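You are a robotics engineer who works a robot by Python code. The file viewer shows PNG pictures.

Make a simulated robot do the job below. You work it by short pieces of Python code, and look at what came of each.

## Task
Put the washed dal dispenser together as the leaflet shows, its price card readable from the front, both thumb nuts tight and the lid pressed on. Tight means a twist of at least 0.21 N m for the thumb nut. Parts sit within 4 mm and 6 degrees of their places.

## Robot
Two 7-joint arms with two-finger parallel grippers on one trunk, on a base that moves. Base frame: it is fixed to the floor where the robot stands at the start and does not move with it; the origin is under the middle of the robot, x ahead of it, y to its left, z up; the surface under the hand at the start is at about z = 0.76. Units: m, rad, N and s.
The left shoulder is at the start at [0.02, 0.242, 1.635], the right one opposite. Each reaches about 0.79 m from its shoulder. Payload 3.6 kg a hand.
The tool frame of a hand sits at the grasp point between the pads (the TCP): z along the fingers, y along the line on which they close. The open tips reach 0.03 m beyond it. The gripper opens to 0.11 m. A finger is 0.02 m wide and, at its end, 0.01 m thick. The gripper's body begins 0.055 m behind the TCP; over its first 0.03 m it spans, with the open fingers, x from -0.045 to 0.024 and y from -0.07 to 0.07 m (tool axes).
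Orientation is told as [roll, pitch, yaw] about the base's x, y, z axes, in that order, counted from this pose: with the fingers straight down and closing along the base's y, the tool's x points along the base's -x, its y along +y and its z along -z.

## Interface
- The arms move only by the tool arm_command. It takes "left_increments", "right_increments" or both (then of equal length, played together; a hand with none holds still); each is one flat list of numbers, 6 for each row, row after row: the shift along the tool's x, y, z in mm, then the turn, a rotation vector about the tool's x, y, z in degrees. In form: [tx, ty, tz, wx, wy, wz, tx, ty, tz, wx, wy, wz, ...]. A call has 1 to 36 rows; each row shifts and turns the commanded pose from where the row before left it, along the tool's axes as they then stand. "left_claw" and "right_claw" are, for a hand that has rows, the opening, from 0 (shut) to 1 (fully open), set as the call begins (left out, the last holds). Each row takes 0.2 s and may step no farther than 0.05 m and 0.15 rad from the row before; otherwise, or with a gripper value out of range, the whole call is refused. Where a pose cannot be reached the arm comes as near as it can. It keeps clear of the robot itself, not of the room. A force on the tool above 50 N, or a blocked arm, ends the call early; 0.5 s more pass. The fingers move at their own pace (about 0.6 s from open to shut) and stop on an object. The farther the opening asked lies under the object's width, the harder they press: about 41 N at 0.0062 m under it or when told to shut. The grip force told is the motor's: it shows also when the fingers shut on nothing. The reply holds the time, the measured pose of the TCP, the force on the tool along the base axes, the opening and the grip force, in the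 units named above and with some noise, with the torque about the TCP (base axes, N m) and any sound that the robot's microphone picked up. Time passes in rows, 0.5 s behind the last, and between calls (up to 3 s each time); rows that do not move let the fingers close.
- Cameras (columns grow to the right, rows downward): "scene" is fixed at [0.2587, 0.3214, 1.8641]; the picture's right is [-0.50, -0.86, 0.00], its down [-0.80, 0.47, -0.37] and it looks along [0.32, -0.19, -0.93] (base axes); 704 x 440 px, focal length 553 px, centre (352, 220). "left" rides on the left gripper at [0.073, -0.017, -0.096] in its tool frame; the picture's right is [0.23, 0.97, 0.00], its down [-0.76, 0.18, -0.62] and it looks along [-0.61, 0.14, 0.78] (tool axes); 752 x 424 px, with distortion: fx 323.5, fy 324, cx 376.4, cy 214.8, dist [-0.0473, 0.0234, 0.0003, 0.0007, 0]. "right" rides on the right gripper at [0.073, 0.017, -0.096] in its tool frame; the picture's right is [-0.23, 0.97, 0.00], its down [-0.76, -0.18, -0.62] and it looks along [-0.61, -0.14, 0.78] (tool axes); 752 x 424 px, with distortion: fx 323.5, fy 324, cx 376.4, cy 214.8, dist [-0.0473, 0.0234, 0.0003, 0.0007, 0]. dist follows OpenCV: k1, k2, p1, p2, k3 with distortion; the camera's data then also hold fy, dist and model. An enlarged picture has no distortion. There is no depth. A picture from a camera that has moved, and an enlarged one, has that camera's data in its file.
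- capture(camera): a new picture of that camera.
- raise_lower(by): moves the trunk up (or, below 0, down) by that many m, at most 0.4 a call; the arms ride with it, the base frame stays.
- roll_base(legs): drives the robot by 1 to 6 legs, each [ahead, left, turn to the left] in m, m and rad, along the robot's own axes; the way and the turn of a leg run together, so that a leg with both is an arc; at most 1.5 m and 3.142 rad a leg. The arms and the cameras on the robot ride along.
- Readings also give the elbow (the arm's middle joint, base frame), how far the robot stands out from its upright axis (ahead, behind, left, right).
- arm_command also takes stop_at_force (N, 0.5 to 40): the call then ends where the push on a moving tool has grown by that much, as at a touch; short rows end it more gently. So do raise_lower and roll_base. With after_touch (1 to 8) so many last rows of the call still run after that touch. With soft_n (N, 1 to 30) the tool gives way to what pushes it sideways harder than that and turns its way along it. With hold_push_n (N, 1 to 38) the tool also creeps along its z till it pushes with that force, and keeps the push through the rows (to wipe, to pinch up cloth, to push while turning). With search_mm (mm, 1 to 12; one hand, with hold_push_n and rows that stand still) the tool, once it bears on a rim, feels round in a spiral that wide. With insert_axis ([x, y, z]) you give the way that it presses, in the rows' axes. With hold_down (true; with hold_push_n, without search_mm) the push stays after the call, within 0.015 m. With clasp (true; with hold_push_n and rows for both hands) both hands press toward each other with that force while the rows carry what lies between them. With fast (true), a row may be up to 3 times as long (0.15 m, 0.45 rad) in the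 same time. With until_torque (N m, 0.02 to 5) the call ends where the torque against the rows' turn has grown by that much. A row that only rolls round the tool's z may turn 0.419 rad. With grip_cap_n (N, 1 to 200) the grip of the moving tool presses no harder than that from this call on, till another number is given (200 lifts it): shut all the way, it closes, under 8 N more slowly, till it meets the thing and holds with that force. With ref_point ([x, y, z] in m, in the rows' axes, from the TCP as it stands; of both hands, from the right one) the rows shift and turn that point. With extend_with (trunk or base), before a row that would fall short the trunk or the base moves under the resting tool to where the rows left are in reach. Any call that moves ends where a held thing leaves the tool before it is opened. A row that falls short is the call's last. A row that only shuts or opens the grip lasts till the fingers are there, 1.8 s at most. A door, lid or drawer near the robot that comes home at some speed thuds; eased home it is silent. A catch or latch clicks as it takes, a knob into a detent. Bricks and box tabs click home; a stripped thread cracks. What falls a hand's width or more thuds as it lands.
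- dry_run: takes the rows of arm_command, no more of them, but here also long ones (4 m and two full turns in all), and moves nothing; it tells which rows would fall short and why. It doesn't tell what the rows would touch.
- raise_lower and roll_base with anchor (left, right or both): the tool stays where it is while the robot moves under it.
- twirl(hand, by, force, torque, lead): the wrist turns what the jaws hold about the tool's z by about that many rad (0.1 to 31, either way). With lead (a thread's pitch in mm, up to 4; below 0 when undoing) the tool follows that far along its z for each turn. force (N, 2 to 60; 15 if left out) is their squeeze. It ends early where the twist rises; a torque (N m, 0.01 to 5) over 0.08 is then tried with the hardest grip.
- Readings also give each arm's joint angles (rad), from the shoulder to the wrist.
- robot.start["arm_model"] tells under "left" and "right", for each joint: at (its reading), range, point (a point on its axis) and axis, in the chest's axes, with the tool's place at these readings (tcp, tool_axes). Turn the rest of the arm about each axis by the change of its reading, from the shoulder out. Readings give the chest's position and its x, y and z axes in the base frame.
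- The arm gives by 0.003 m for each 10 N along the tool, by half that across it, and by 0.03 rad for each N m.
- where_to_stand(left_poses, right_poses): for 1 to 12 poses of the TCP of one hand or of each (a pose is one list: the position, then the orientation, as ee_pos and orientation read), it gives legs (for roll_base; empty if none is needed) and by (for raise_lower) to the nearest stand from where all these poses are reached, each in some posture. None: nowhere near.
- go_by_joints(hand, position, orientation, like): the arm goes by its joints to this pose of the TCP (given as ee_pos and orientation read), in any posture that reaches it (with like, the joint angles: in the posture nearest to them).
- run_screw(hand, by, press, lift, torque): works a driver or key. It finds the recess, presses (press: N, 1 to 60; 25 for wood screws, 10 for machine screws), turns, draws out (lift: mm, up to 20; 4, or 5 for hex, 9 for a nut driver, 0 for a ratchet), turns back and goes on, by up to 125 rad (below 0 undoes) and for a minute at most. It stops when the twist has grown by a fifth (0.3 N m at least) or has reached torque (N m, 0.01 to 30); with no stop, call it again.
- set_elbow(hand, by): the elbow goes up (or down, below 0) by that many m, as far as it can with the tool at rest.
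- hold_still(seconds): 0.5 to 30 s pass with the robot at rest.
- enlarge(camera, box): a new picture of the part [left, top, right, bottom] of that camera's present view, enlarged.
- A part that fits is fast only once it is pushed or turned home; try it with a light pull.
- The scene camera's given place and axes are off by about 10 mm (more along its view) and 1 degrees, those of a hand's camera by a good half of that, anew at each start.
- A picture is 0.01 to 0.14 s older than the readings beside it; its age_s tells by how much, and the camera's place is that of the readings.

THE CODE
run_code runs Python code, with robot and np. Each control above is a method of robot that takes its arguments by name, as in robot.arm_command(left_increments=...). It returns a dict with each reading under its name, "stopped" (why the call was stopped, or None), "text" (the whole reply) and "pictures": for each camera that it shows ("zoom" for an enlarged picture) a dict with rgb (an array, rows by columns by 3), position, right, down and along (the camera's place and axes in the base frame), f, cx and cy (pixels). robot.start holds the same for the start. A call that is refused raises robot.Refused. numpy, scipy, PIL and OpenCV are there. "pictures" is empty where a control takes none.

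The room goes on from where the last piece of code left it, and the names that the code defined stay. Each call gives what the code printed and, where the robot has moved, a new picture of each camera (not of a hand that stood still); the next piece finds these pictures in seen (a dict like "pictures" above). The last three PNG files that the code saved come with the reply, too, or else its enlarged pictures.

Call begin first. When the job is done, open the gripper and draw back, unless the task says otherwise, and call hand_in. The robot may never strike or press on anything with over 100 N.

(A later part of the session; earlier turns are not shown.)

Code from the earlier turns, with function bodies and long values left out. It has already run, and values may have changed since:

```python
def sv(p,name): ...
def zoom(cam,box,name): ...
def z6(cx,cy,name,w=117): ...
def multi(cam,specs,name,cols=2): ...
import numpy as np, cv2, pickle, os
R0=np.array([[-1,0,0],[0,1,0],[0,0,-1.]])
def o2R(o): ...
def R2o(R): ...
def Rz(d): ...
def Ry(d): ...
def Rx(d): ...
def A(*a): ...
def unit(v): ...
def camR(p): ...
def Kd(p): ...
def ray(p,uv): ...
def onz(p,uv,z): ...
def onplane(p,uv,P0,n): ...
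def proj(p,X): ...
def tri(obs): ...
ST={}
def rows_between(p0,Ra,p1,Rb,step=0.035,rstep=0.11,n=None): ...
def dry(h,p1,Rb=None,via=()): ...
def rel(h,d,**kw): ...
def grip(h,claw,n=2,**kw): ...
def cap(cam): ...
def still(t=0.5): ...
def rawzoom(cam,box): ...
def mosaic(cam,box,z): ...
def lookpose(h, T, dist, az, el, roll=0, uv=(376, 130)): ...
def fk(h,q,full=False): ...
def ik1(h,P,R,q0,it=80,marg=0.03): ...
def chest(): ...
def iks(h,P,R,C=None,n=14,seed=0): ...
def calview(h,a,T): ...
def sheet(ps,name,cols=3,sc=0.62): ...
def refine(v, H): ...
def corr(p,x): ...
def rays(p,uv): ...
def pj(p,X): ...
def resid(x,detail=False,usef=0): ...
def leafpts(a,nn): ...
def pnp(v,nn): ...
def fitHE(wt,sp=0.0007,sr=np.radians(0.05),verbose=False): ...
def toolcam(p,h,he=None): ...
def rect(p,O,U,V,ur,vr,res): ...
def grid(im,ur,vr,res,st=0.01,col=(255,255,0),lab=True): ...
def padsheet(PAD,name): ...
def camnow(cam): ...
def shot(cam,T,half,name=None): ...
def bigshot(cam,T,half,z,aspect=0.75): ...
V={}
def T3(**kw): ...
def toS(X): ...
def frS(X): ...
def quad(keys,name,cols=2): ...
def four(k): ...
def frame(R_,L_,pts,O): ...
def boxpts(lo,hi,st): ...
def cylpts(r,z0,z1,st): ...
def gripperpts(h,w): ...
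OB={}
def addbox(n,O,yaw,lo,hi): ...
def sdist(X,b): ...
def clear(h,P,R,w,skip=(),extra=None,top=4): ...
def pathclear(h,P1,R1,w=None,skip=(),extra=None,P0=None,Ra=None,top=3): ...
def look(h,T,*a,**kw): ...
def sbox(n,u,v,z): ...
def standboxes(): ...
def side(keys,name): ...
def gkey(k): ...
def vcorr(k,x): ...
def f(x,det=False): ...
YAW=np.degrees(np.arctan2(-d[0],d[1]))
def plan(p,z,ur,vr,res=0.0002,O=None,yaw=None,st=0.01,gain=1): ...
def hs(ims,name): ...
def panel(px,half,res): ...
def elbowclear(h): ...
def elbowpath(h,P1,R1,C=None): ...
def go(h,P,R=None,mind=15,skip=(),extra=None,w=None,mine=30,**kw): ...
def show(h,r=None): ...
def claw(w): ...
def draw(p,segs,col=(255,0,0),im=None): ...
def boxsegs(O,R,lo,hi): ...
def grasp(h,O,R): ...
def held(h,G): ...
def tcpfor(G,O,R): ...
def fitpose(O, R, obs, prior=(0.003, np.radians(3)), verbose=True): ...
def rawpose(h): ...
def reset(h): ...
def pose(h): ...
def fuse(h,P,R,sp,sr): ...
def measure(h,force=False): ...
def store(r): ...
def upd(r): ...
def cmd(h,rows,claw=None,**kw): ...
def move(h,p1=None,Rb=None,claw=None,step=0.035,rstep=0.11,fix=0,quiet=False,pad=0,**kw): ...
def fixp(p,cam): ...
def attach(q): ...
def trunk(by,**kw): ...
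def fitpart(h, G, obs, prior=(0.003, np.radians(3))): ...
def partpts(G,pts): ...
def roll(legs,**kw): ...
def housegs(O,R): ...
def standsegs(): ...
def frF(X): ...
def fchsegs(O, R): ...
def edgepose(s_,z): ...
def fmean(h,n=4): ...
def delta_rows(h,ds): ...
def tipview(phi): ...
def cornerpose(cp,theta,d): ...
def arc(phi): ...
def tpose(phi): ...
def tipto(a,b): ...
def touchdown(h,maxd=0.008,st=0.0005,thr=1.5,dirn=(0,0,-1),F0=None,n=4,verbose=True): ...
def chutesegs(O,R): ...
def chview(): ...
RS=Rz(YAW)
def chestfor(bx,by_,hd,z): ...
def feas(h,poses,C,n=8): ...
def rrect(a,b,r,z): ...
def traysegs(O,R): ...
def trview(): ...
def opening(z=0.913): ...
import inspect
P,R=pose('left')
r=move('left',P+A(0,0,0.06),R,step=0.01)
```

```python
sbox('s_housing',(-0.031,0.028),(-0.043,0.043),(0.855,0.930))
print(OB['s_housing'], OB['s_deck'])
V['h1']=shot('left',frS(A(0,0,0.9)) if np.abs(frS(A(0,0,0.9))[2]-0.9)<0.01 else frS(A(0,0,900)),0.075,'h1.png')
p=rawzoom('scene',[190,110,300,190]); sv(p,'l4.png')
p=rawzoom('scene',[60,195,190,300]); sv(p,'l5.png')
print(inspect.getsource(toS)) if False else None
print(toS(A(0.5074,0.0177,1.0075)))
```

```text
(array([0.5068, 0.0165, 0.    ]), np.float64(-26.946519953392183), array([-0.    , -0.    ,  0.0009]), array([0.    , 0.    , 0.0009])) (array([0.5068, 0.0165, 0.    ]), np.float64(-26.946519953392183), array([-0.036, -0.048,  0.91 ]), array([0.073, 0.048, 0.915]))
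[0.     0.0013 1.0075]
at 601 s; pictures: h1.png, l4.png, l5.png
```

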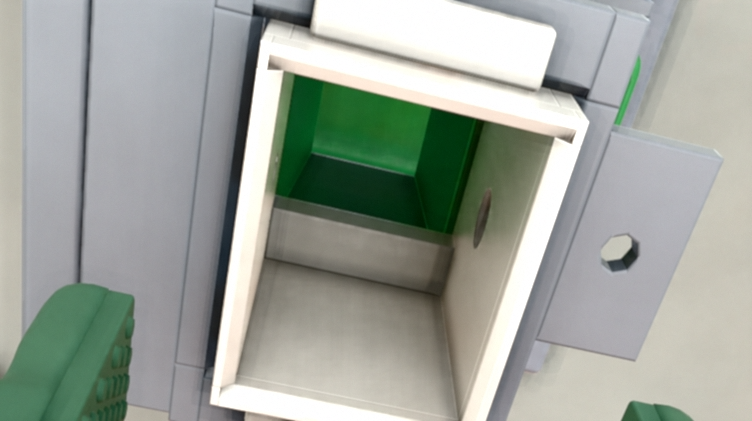

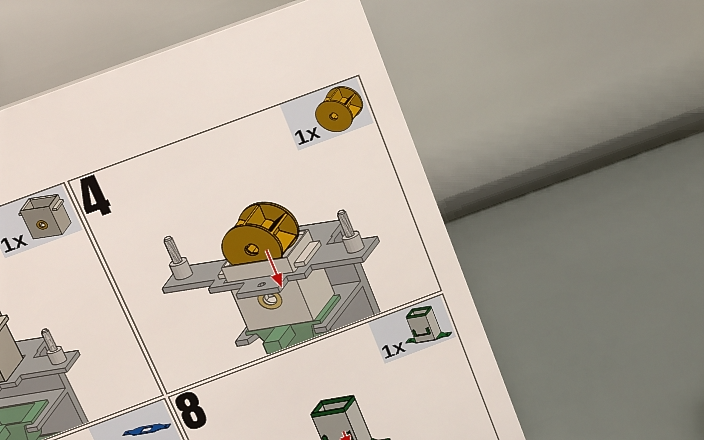

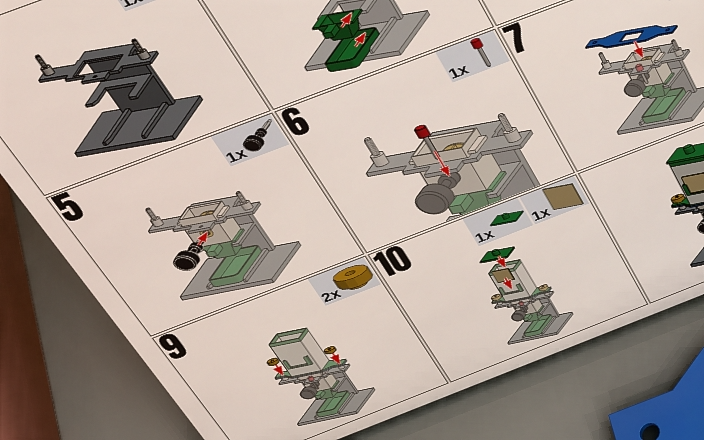

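```python
sbox('s_housing',(-31,28),(-43,43),(855,930))
print(ST.keys())
print(ST['left_elbow'],ST['right_elbow'],ST.get('chest'))
Rr=Rz(-9.5)@R0
print(dry('left',A(0.449,0.2655,1.0),Rr))
print(dry('left',A(0.449,0.2655,0.835),Rr,via=[(A(0.449,0.2655,1.0),Rr)]))
print(elbowpath('left',A(0.449,0.2655,1.0),Rr))
```

```text
dict_keys(['stopped', 'time_s', 'left_ee_pos', 'left_orientation', 'left_force', 'left_torque', 'left_grip_width', 'left_grasp_force', 'left_joint angles', 'left_elbow', 'right_ee_pos', 'right_orientation', 'right_force', 'right_torque', 'right_grip_width', 'right_grasp_force', 'right_joint angles', 'right_elbow', 'trunk travel left (down, up)', 'robot x, y, heading', 'stands out', 'chest position', 'chest axes', 'arm_model', "right joints allow a turn about the tool's z of", "left joints allow a turn about the tool's z of", 'left_mean force', 'right_mean force', 'right hand out of reach, approached as far as the arm can', 'the left forearm leant on something, up to 36 N', 'stops so far', 'the left forearm leant on something, up to 11 N', 'stopped in row 8 (left hand)', 'stopped in leg 1', 'left hand out of reach, approached as far as the arm can', 'stopped in row 6 (right hand)', 'stopped in row 11 (left hand)'])
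[0.2596, 0.1641, 1.2304] [-0.0144, -0.2669, 1.1589] None
every row is in reach
every row is in reach
((158, 'lshelf', 1.0), array([0.1803, 0.365 , 1.2313]))
at 601 s; pictures: scene
```

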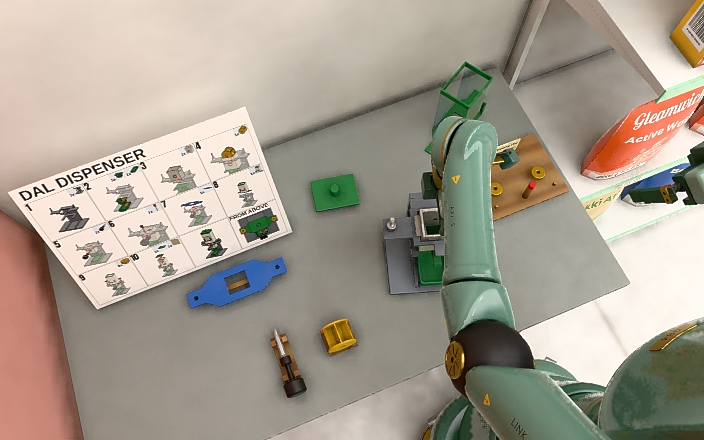

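```python
V['hA']=shot('left',frS(A(0,0,0.92)),0.09)
r=go('left',frS(A(-0.01,0.0,1.03)),Rz(YAW)@R0)
V['hB']=shot('left',frS(A(-0.01,0,0.91)),0.09)
ims=[]
for k in ['hA','hB']:
    p=V[k]
    segs=boxsegs(frS(A(0,0,0)),RS,A(-0.0268,-0.0328,0.855),A(0.0268,0.0328,0.930))
    ims.append(draw(p,segs))
hs(ims,'a.png')
print(type(ims[0]))
```

```text
left p [0.4971 0.021  1.0301] S [ -10.7   -0.4 1030.1] o [  0.23  -0.29 -26.76] F [-0.2, 0.5, 0.5] T [-0.02, 0.01, -0.01] w 0.0685 gf 0.0 stop None
<class 'numpy.ndarray'>
at 604 s; pictures: scene, left, a.png
```

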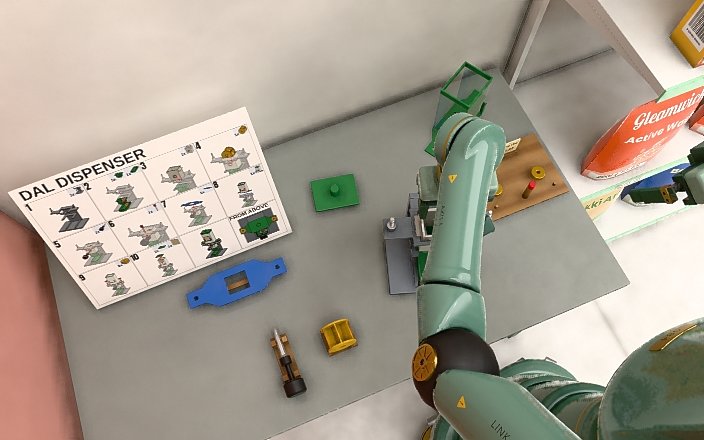

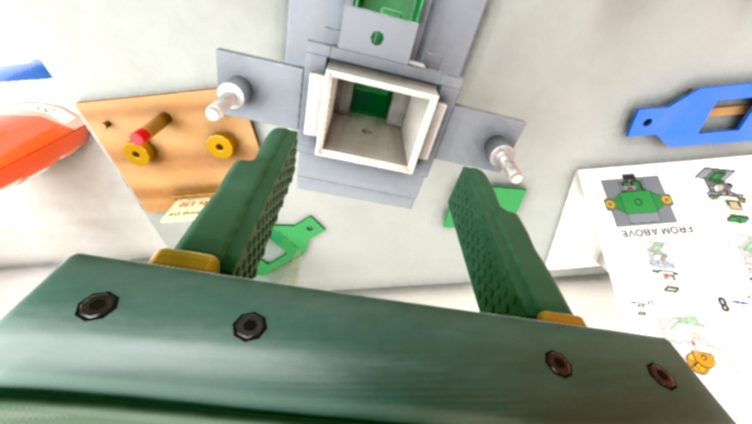

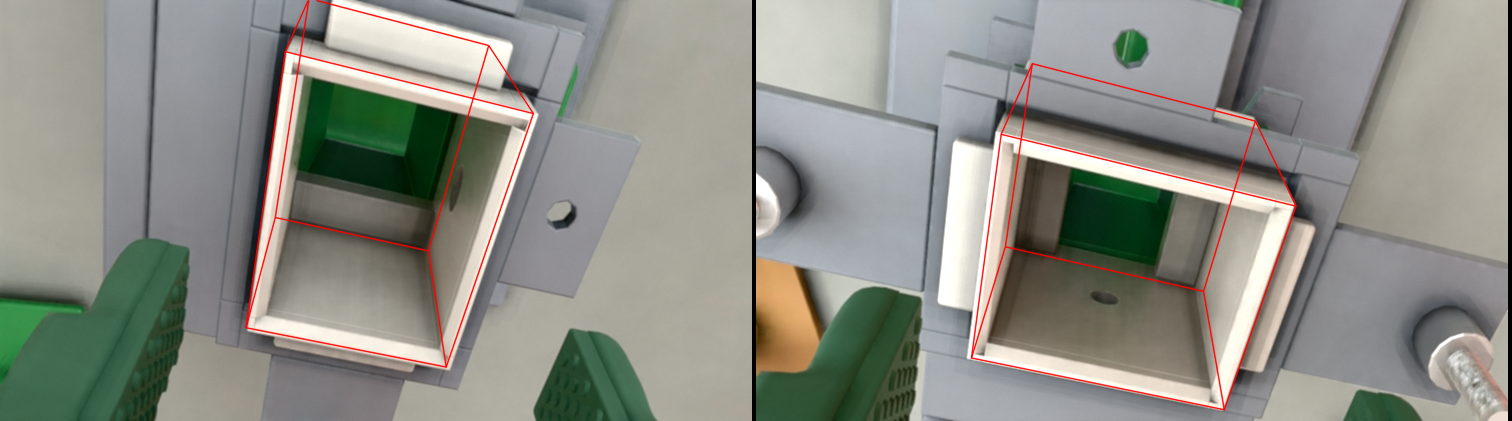

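```python
r=go('left',A(0.40,0.24,1.0),Rr,claw=claw(0.06))
RC=A(0.449,0.2655,0.792)
print(dry('left',A(0.385,0.275,0.88),Rr))
r=go('left',A(0.385,0.275,0.88),Rr)
V['r1']=shot('left',RC,0.06,'r1.png')
print(ST['left_elbow'],elbowclear('left'))
```

```text
left p [0.3994 0.2411 1.0005] S [-197.5  151.6 1000.5] o [-0.06  0.11 -9.63] F [-0.4, 0.1, -0.1] T [0.02, 0.05, 0.01] w 0.0592 gf 0.2 stop None
every row is in reach
left p [0.3852 0.2758 0.8811] S [-225.9  176.1  881.1] o [ 0.    0.23 -9.74] F [-0.9, 0.0, 0.4] T [0.02, -0.02, 0.02] w 0.0592 gf 0.0 stop None
[0.1434, 0.3535, 1.2082] (134, 'lshelf')
at 608 s; pictures: scene, left, r1.png
```

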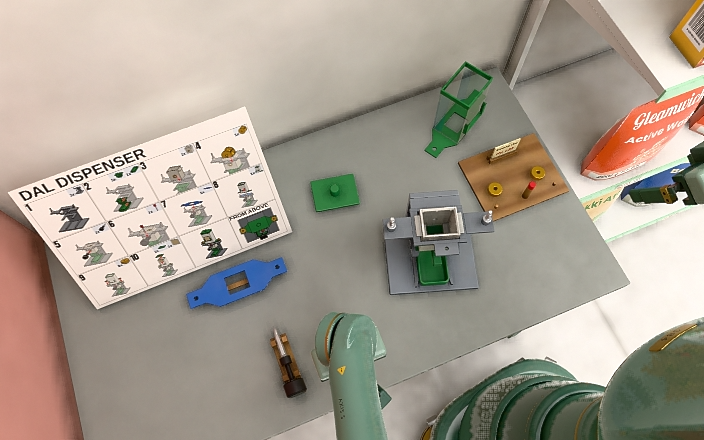

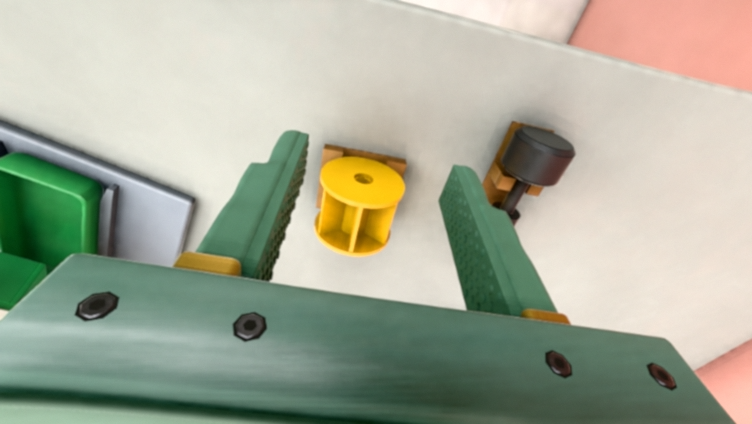

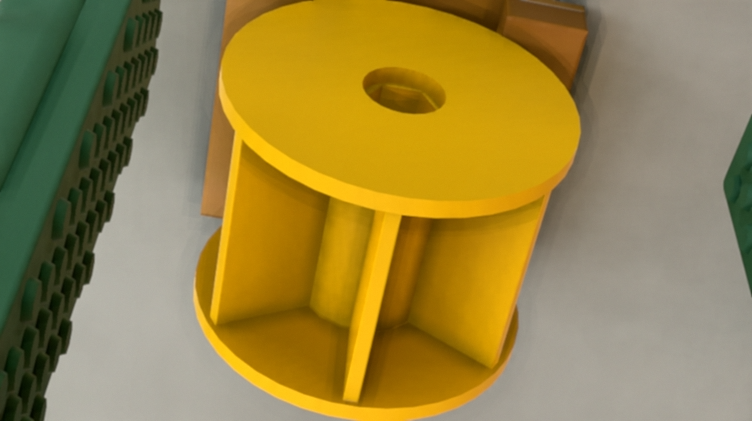

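```python
SC=A(0.455,0.3755,0.783)
V['s1']=shot('left',SC,0.09)
V['r1z']=shot('left',A(0.4279,0.2689,0.7918),0.015,'r1z.png')
print(dry('left',A(0.50,0.275,0.89),Rr))
r=go('left',A(0.50,0.275,0.89),Rr)
V['r2']=shot('left',RC,0.06,'r2.png')
V['s2']=shot('left',SC,0.09)
hs([V['s1']['rgb'],V['s2']['rgb']],'s.png')
```

```text
every row is in reach
left p [0.5003 0.2748 0.8898] S [-122.8  227.3  889.8] o [ 0.06  0.17 -9.22] F [1.0, 0.5, -0.4] T [0.04, -0.05, 0.02] w 0.0592 gf 0.1 stop None
at 609 s; pictures: scene, left, r1z.png, r2.png, s.png
```

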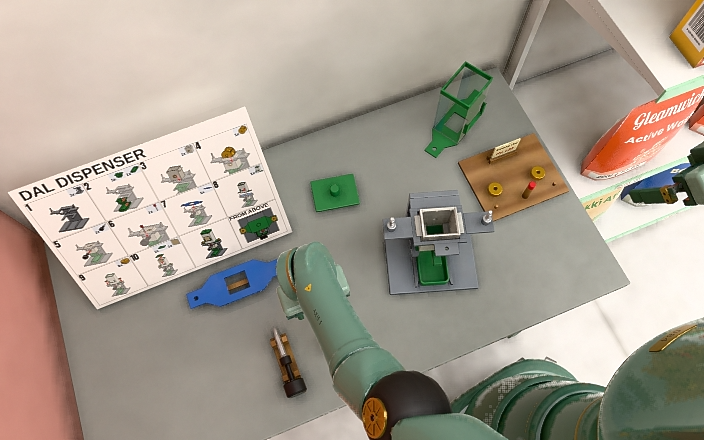

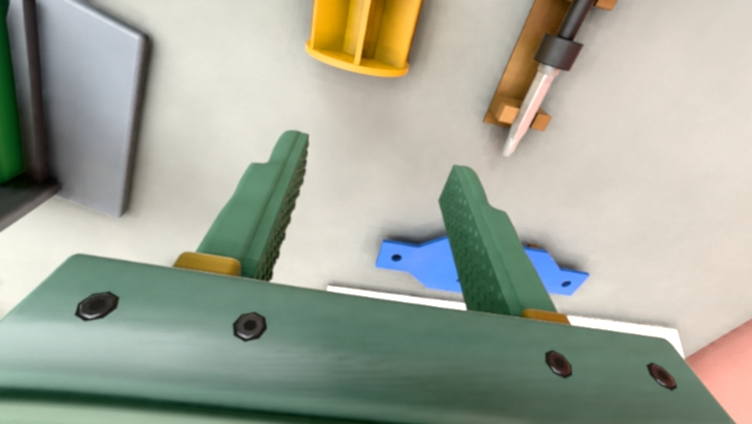

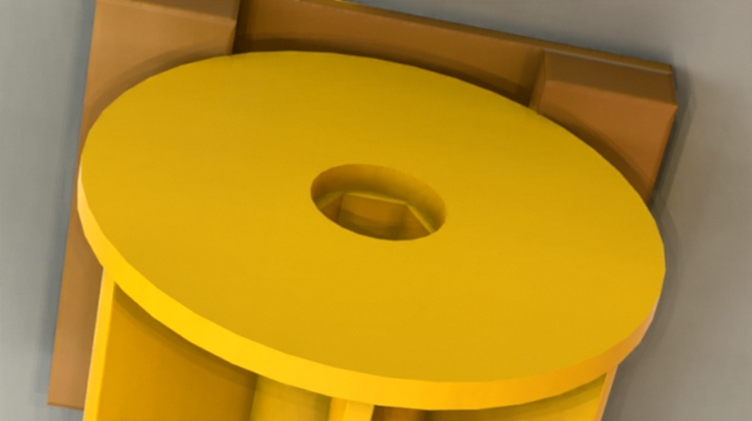

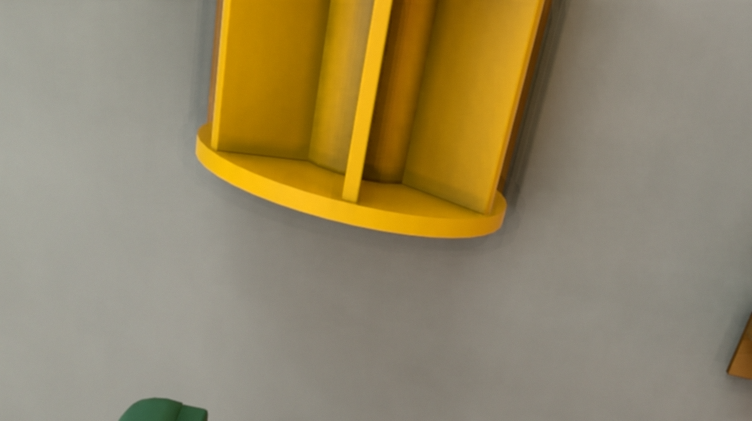

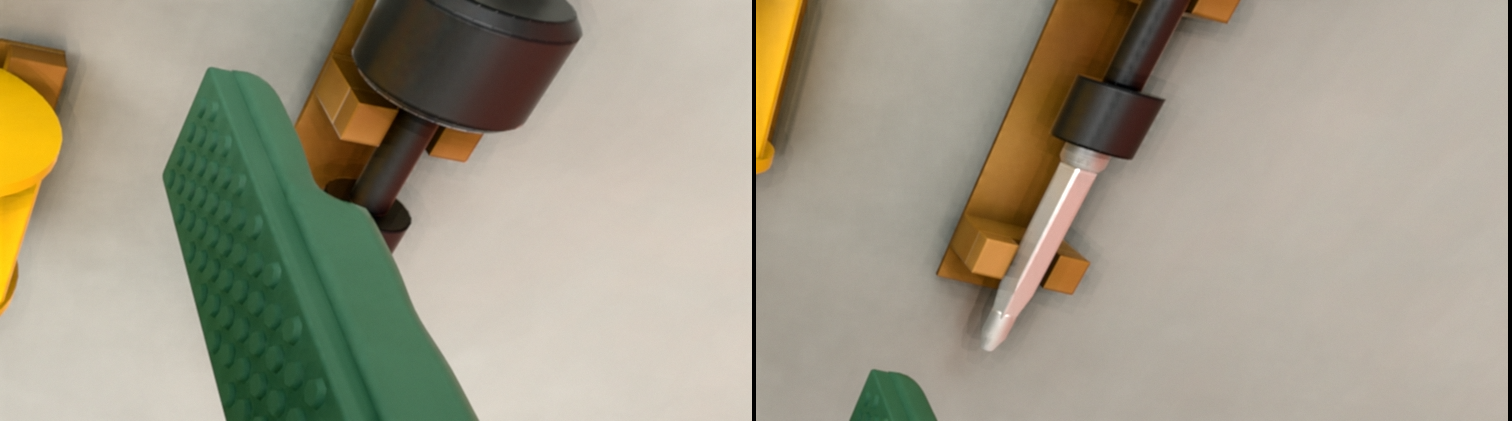

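```python
r=go('left',A(0.449,0.2655,0.885),Rr)
V['r3']=shot('left',RC,0.06,'r3.png')
for a,b in [((352,401),(350,201)),((215,323),(215,150)),((493,367),(487,213))]:
    print(T3(r1=a,r2=b))
```

```text
left p [0.4492 0.2658 0.8849] S [-164.3  196.1  884.9] o [ 0.23  0.11 -9.22] F [0.1, -0.2, 0.1] T [0.0, 0.0, 0.0] w 0.0592 gf 0.0 stop None
(array([0.4687, 0.2627, 0.8167]), array([0.32, 0.32]))
(array([0.4652, 0.2398, 0.8036]), array([0.35, 0.35]))
(array([0.4721, 0.2856, 0.8038]), array([0.13, 0.13]))
at 610 s; pictures: scene, left, r3.png
```

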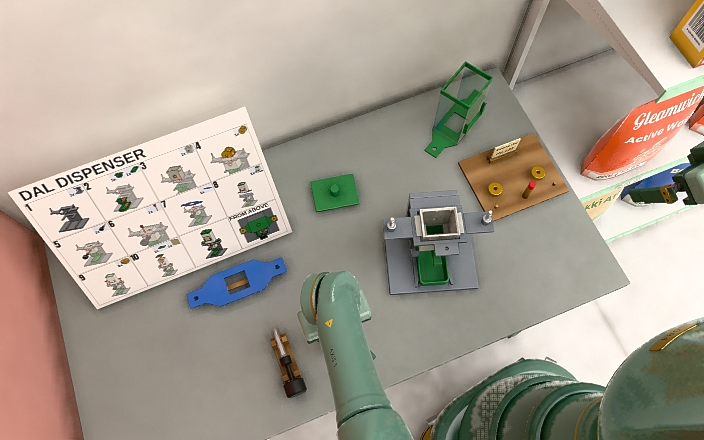

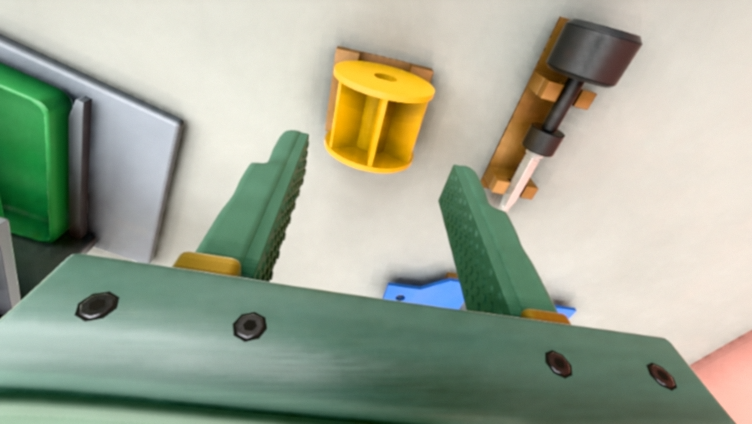

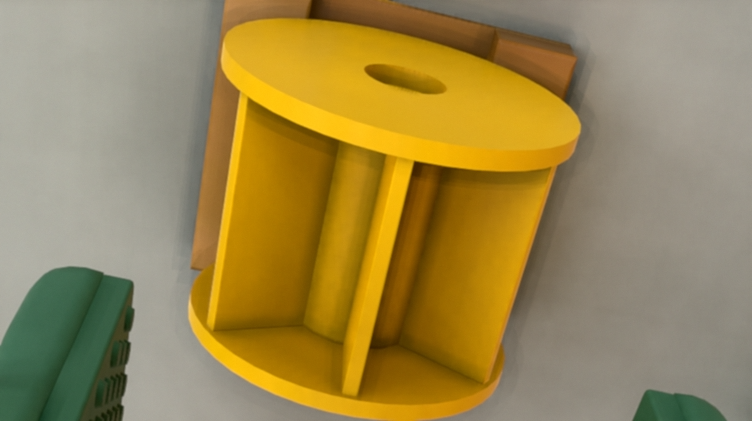

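```python
print(T3(r1z=(378,202),r3=(405,79),r1=(404,90)))
print(T3(r1=(352,401),r2=(350,201),r3=(350,394)))
def circ(O,R,x,rad,n=36,ax=0):
    t=np.linspace(0,2*np.pi,n+1)
    if ax==0: L=np.c_[np.full(n+1,x),rad*np.cos(t),rad*np.sin(t)]
    else: L=np.c_[rad*np.cos(t),rad*np.sin(t),np.full(n+1,x)]
    P=L@R.T+O
    return [(P[i],P[i+1]) for i in range(n)]
def rotsegs(O,R,L=0.022,Li=0.019,rad=0.0275):
    s=circ(O,R,-L,rad)+circ(O,R,L,rad)+circ(O,R,-Li,rad)+circ(O,R,Li,rad)+circ(O,R,-L,0.0062)
    for a in (-60,0,60):
        d=A(0,np.sin(np.radians(a)),np.cos(np.radians(a)))*0.0267
        s.append((O+R@(d+A(-Li,0,0)),O+R@(d+A(Li,0,0))))
    return s
RR=Rz(-8.6); RO=A(0.4687,0.2627,0.7903)-RR[:,0]*0.019
print(RO)
hs([draw(V[k],rotsegs(RO,RR)) for k in ['r1','r3']],'a.png')
```

```text
(array([0.4287, 0.2687, 0.7887]), array([0.26, 0.52, 0.27]))
(array([0.4688, 0.2625, 0.8165]), array([0.56, 0.1 , 0.49]))
[0.4499 0.2655 0.7903]
at 610 s; pictures: a.png
```

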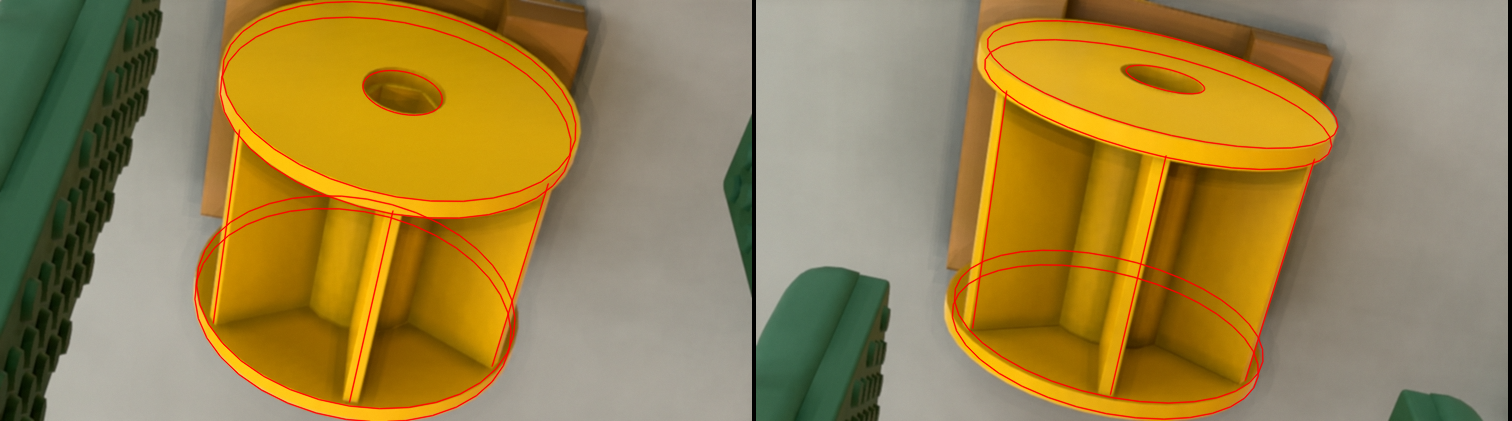

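```python
RO=A(0.4499,0.2654,0.7900); Rr=Rz(-8.6)@R0
r=move('left',A(RO[0],RO[1],0.86),Rr,claw=claw(0.012),fix=1)
V['r4']=shot('left',RO+A(0,0,0.03),0.05,'r4.png')
print(dry('left',A(RO[0],RO[1],0.8335),Rr))
```

```text
left p [0.45   0.2654 0.86  ] S [-163.4  196.1  860. ] o [-0.23  0.11 -8.59] F [0.3, 0.3, 0.7] T [-0.01, 0.04, -0.01] w 0.0123 gf 0.0 stop None
every row is in reach
at 611 s; pictures: scene, left, r4.png
```

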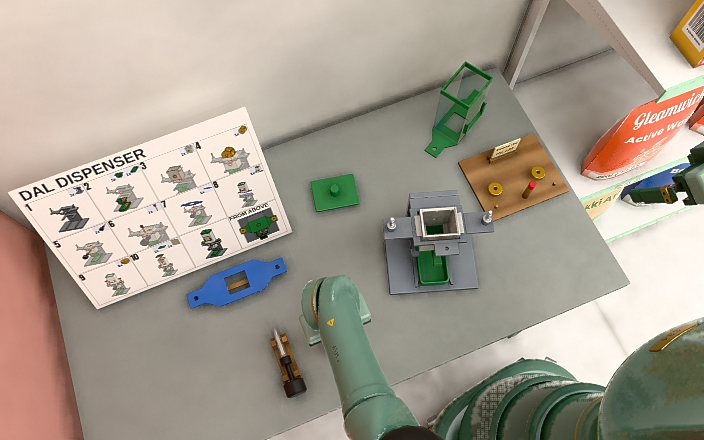

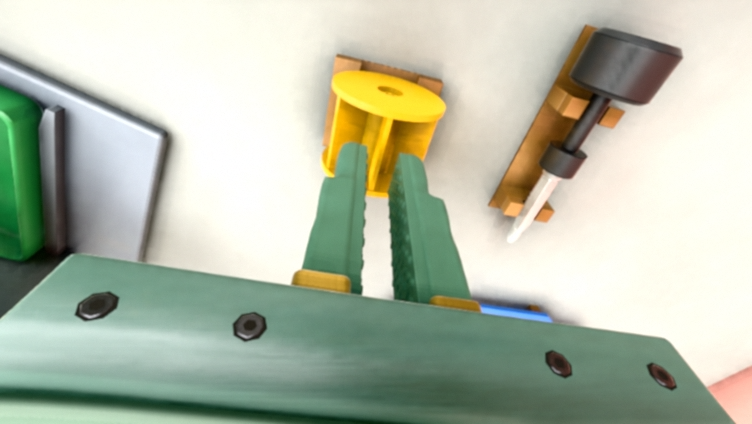

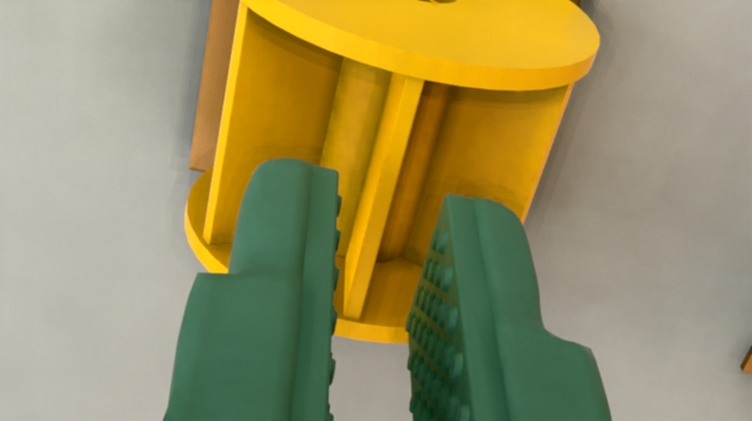

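```python
r=move('left',A(RO[0],RO[1],0.8335),Rr,step=0.004,stop_at_force=3)
if not r['stopped']:
    F0=fmean('left',5)
    r=grip('left',0.0,6)
    print(F0, r['left_mean force'])
V['r5']=shot('left',RO+A(0,0,0.02),0.05)
sv({'rgb':draw(V['r5'],rotsegs(RO,RR))},'a.png')
```

```text
left p [0.4499 0.2653 0.8333] S [-163.5  196.   833.3] o [-0.23  0.11 -8.71] F [-0.9, 0.4, 0.1] T [0.02, -0.01, -0.02] w 0.0123 gf 0.1 stop None
left p [0.4498 0.2655 0.8332] S [-163.6  196.1  833.2] o [-0.11  0.06 -8.71] F [-0.1, 1.2, 1.7] T [0.09, 0.0, -0.01] w 0.0011 gf 41.4 stop None
   > left_mean force: [0.33, 1.46, 0.89]
[ 0.08  0.   -0.08] [0.33, 1.46, 0.89]
at 615 s; pictures: scene, left, a.png
```

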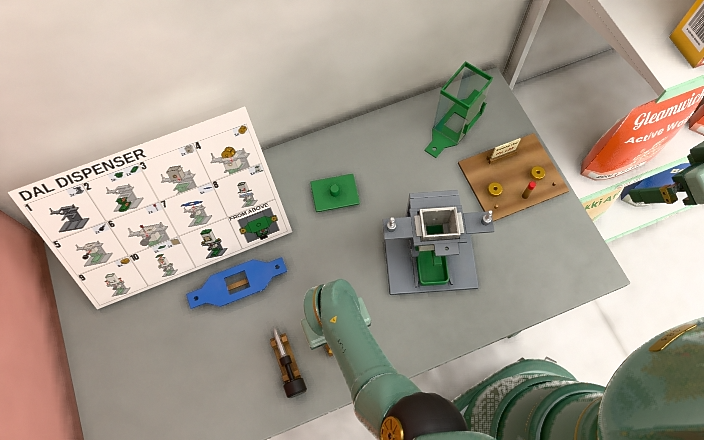

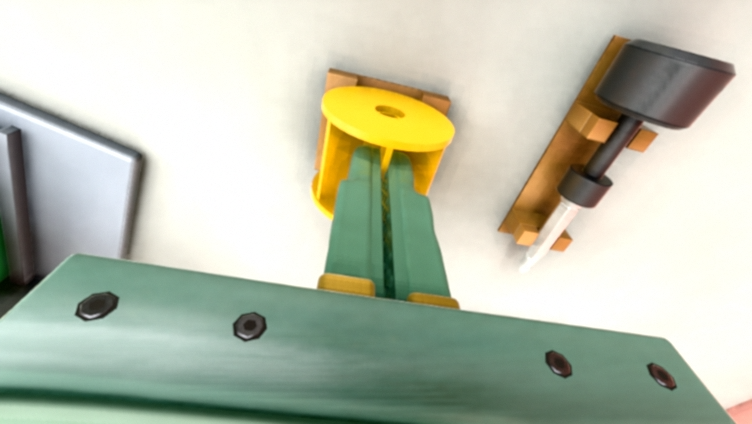

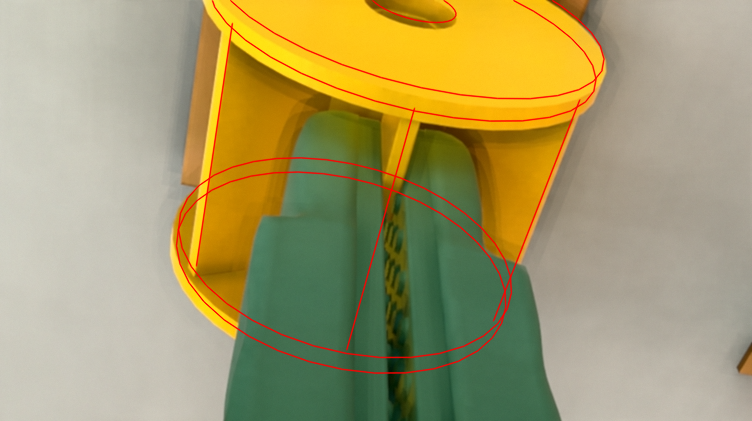

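```python
Gro=grasp('left',RO,RR)
P,R=pose('left')
r=move('left',P+A(0,0,0.03),Rr,step=0.005)
O_,R_=held('left',Gro)
V['r6']=shot('left',O_+A(-0.01,0,0.008),0.055)
sv(V['r6'],'b.png')
sv({'rgb':draw(V['r6'],rotsegs(O_,R_,rad=0.028))},'a.png')
```

```text
left p [0.4493 0.2654 0.8631] S [-164.   195.9  863.1] o [-0.17  0.06 -8.65] F [0.2, 0.3, 0.1] T [0.04, 0.0, -0.02] w 0.0011 gf 40.7 stop None
at 617 s; pictures: scene, left, b.png, a.png
```

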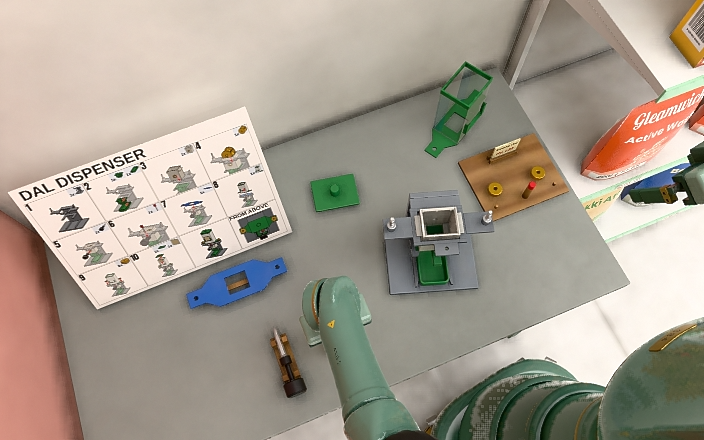

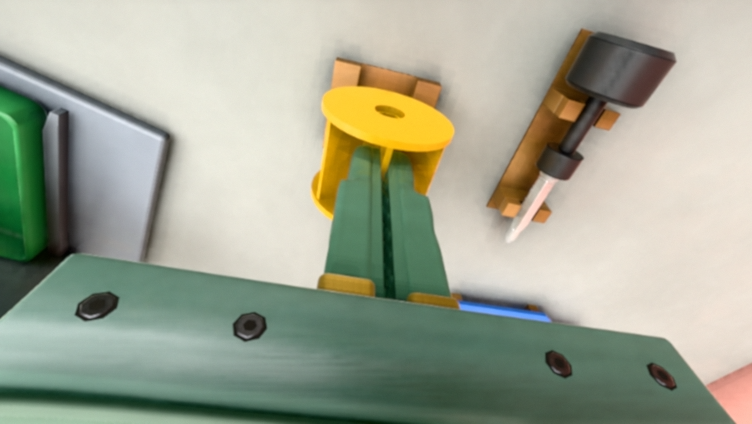

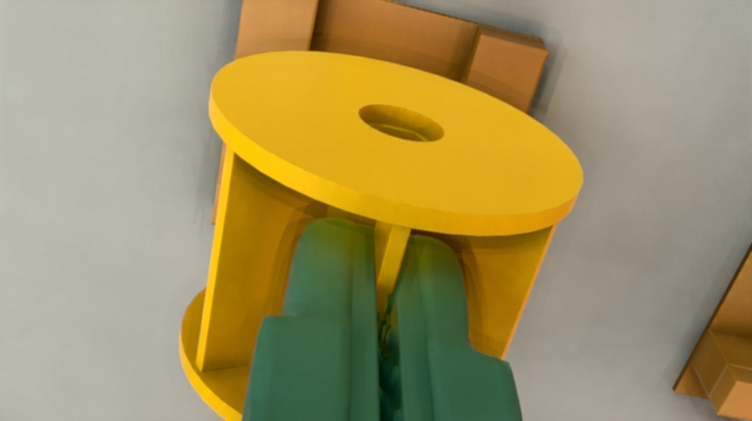

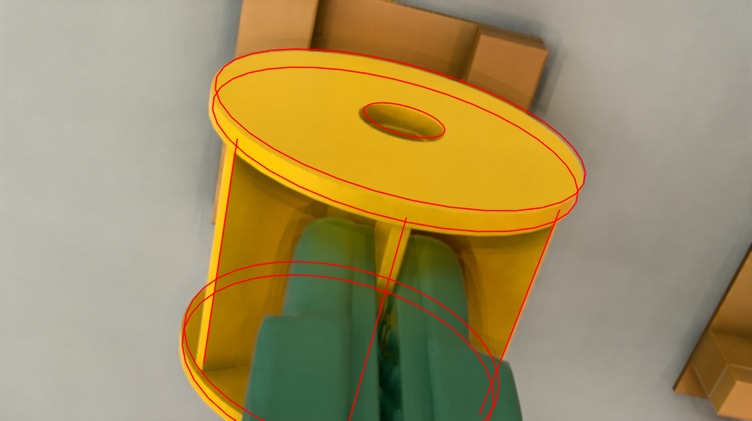

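```python
OB.pop('rotor',None)
addbox('rcradle',A(RO[0],RO[1],0),-8.6,A(-0.028,-0.028,0.76),A(0.028,0.028,0.775))
ex=partpts(Gro,boxpts(A(-0.022,-0.028,-0.028),A(0.022,0.028,0.028),0.011))
r=go('left',A(0.45,0.245,1.045),Rz(-15)@R0,extra=ex,step=0.015,mind=10)
Pt,Rt=tcpfor(Gro,frS(A(0,0,1.002)),RS)
print(Pt,R2o(Rt))
r=go('left',Pt,Rt,extra=ex,step=0.015,rstep=0.05,mind=10)
Pt,Rt=tcpfor(Gro,frS(A(0,0,0.964)),RS)
r=move('left',Pt,Rt,step=0.008,fix=1)
O_,R_=held('left',Gro)
V['r7']=shot('left',O_+A(0,0,-0.015),0.075)
sv({'rgb':draw(V['r7'],rotsegs(O_,R_,rad=0.028)+boxsegs(frS(A(0,0,0)),RS,A(-0.0268,-0.0328,0.9299),A(0.0268,0.0328,0.930)))},'a.png')
```

```text
left p [0.4497 0.2451 1.0451] S [-154.5  177.9 1045.1] o [  0.     0.11 -14.84] F [0.4, 0.9, -0.8] T [0.0, 0.0, -0.02] w 0.0011 gf 41.3 stop None
[0.5065 0.0165 1.0452] [-0.0006  0.0004 -0.4707]
left p [0.5064 0.0154 1.0447] S [   0.2   -1.2 1044.7] o [ -0.17  -0.23 -27.27] F [-1.3, -0.6, -0.9] T [0.02, 0.01, 0.0] w 0.0011 gf 40.4 stop None
left p [0.5067 0.0169 1.0073] S [  -0.2    0.3 1007.3] o [ -0.23   0.34 -26.7 ] F [-1.1, -0.1, -0.6] T [-0.02, -0.01, 0.0] w 0.0011 gf 40.9 stop None
at 626 s; pictures: scene, left, a.png
```

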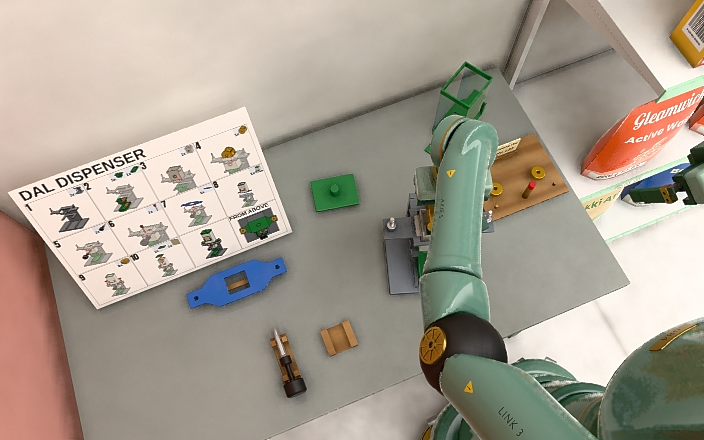

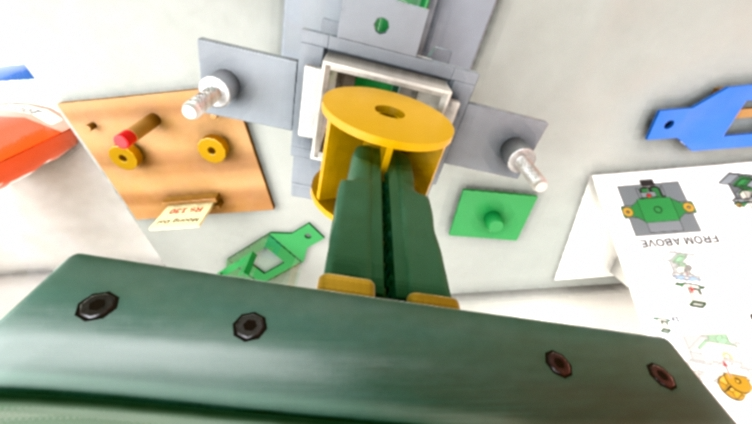

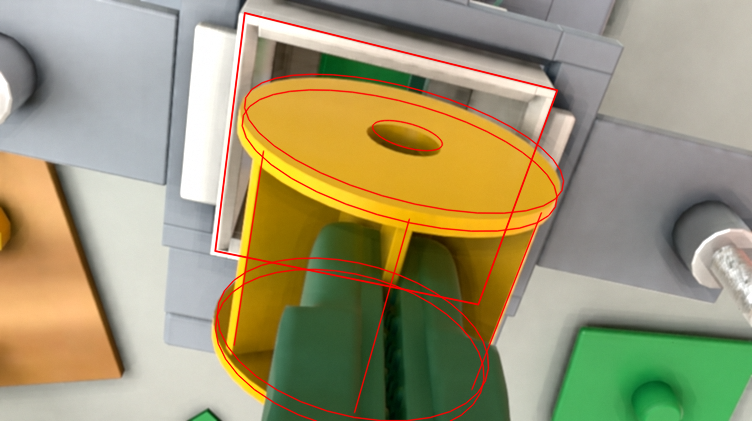

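```python
F0=fmean('left',5); print(F0)
Pt,Rt=tcpfor(Gro,frS(A(0,0,0.935)),RS)
r=move('left',Pt,Rt,step=0.003,stop_at_force=3)
print(fmean('left',4)-F0, toS(held('left',Gro)[0]))
O_,R_=held('left',Gro)
V['r8']=shot('left',O_+A(0,0,-0.005),0.075,'a.png')
```

```text
[-0.06  0.1  -0.46]
left p [0.5063 0.0165 0.9781] S [ -0.4  -0.2 978.1] o [  0.29   0.23 -26.64] F [-0.1, -0.6, 0.1] T [0.0, -0.01, -0.03] w 0.0011 gf 40.6 stop None
[ 0.13 -0.21  0.18] [-0.0002 -0.0001  0.9349]
at 630 s; pictures: scene, left, a.png
```

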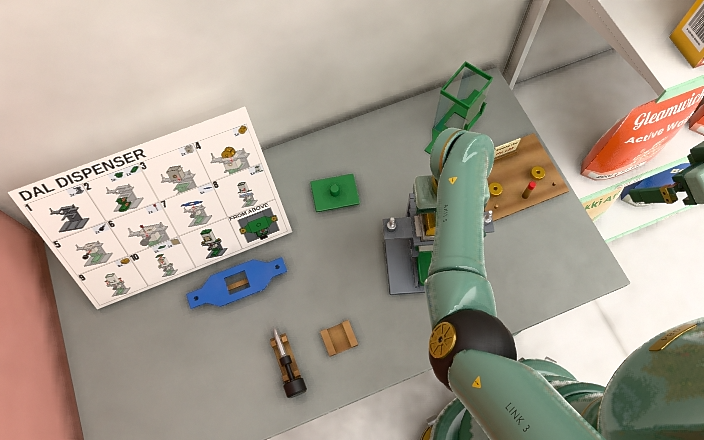

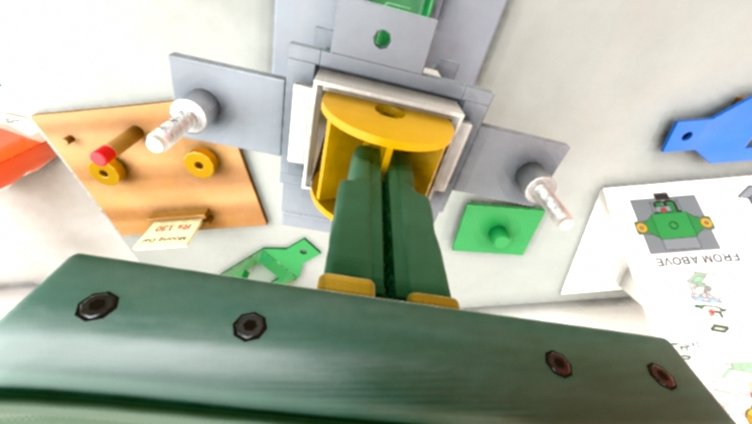

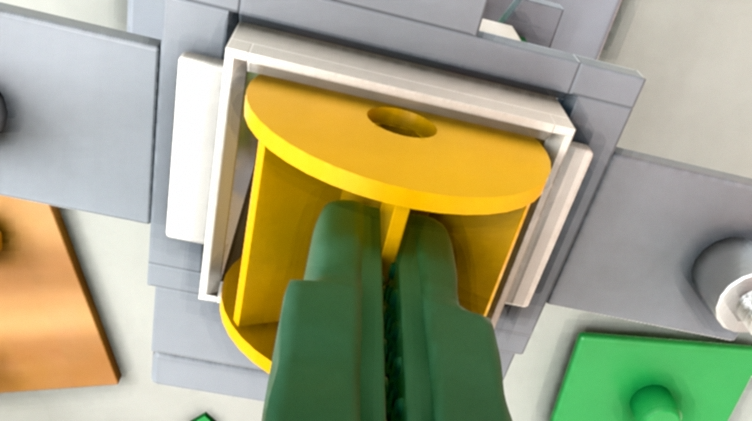

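```python
Pt,Rt=tcpfor(Gro,frS(A(0,0,0.890)),RS)
r=move('left',Pt,Rt,step=0.003,stop_at_force=3)
print(fmean('left',4)-F0, toS(held('left',Gro)[0]))
if not r['stopped']:
    d,F=touchdown('left',maxd=0.010,st=0.0007,thr=1.2,F0=F0)
    print(toS(held('left',Gro)[0]))
O_,R_=held('left',Gro)
V['r9']=shot('left',O_+A(0,0,0.025),0.075,'a.png')
```

```text
left p [0.5062 0.0169 0.9333] S [ -0.6   0.1 933.3] o [  0.23   0.06 -26.87] F [0.6, 0.0, 0.1] T [0.04, -0.01, 0.03] w 0.0011 gf 41.1 stop None
[-0.29 -0.12  0.17] [-0.0004  0.0002  0.8901]
0.7:[-0.  -0.2  0.1] 1.4:[ 0.  -0.1 -0.1] 2.1:[ 0.4  0.1 -0.1] 2.8:[0.2 0.1 0.1] 3.5:[ 0.3 -0.2  0.1] 4.2:[0.1 0.  0.1] 4.9:[0.1 0.1 0.2] 5.6:[ 0.2 -0.3  0.3] 6.3:[-0.1  0.1  1.3]
left p [0.5061 0.0171 0.9272] S [ -0.9   0.3 927.2] o [  0.23   0.06 -26.87] F [0.3, 0.9, 1.0] T [0.02, -0.02, 0.0] w 0.0011 gf 41.0 stop None
[-0.0007  0.0005  0.884 ]
at 644 s; pictures: scene, left, a.png
```

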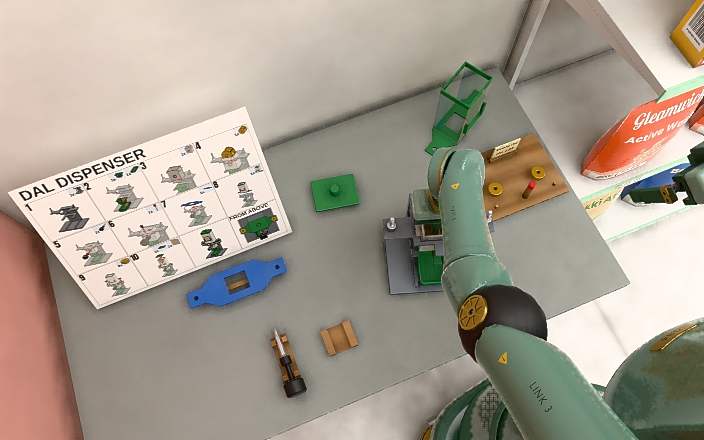

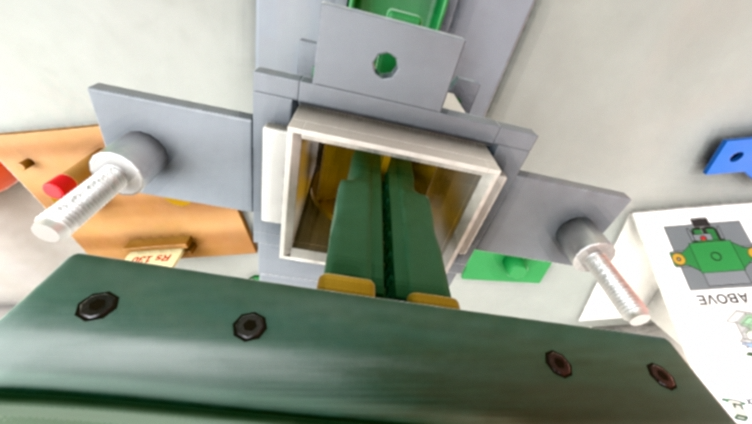

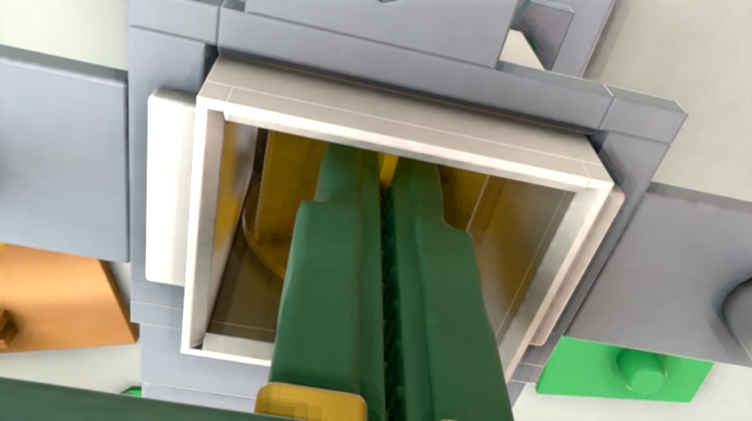

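```python
r=grip('left',claw(0.011),4)
P,R=pose('left')
r=move('left',P+A(0,0,0.04),R,step=0.004,stop_at_force=3)
r=move('left',P+A(0,0,0.09),R,step=0.015,claw=claw(0.06))
V['r10']=shot('left',frS(A(0,0,0.91)),0.06)
sv({'rgb':draw(V['r10'],rotsegs(frS(A(0,0,0.8843)),RS,rad=0.028)[-3:])},'a.png')
```

```text
left p [0.5062 0.017  0.9272] S [ -0.8   0.1 927.2] o [  0.34   0.06 -26.87] F [0.6, 0.3, 0.4] T [0.03, 0.01, 0.01] w 0.0111 gf 0.2 stop None
   > left_mean force: [0.19, 0.36, 1.23]
left p [0.506  0.017  0.9673] S [ -0.9   0.1 967.3] o [  0.23   0.06 -26.87] F [1.1, 0.4, 0.6] T [-0.01, -0.01, -0.05] w 0.0111 gf 0.0 stop None
left p [0.5061 0.0171 1.0171] S [  -0.8    0.2 1017.1] o [  0.34   0.06 -26.87] F [0.3, 0.5, -0.5] T [0.0, -0.04, -0.03] w 0.0605 gf 0.0 stop None
at 649 s; pictures: scene, left, a.png
```

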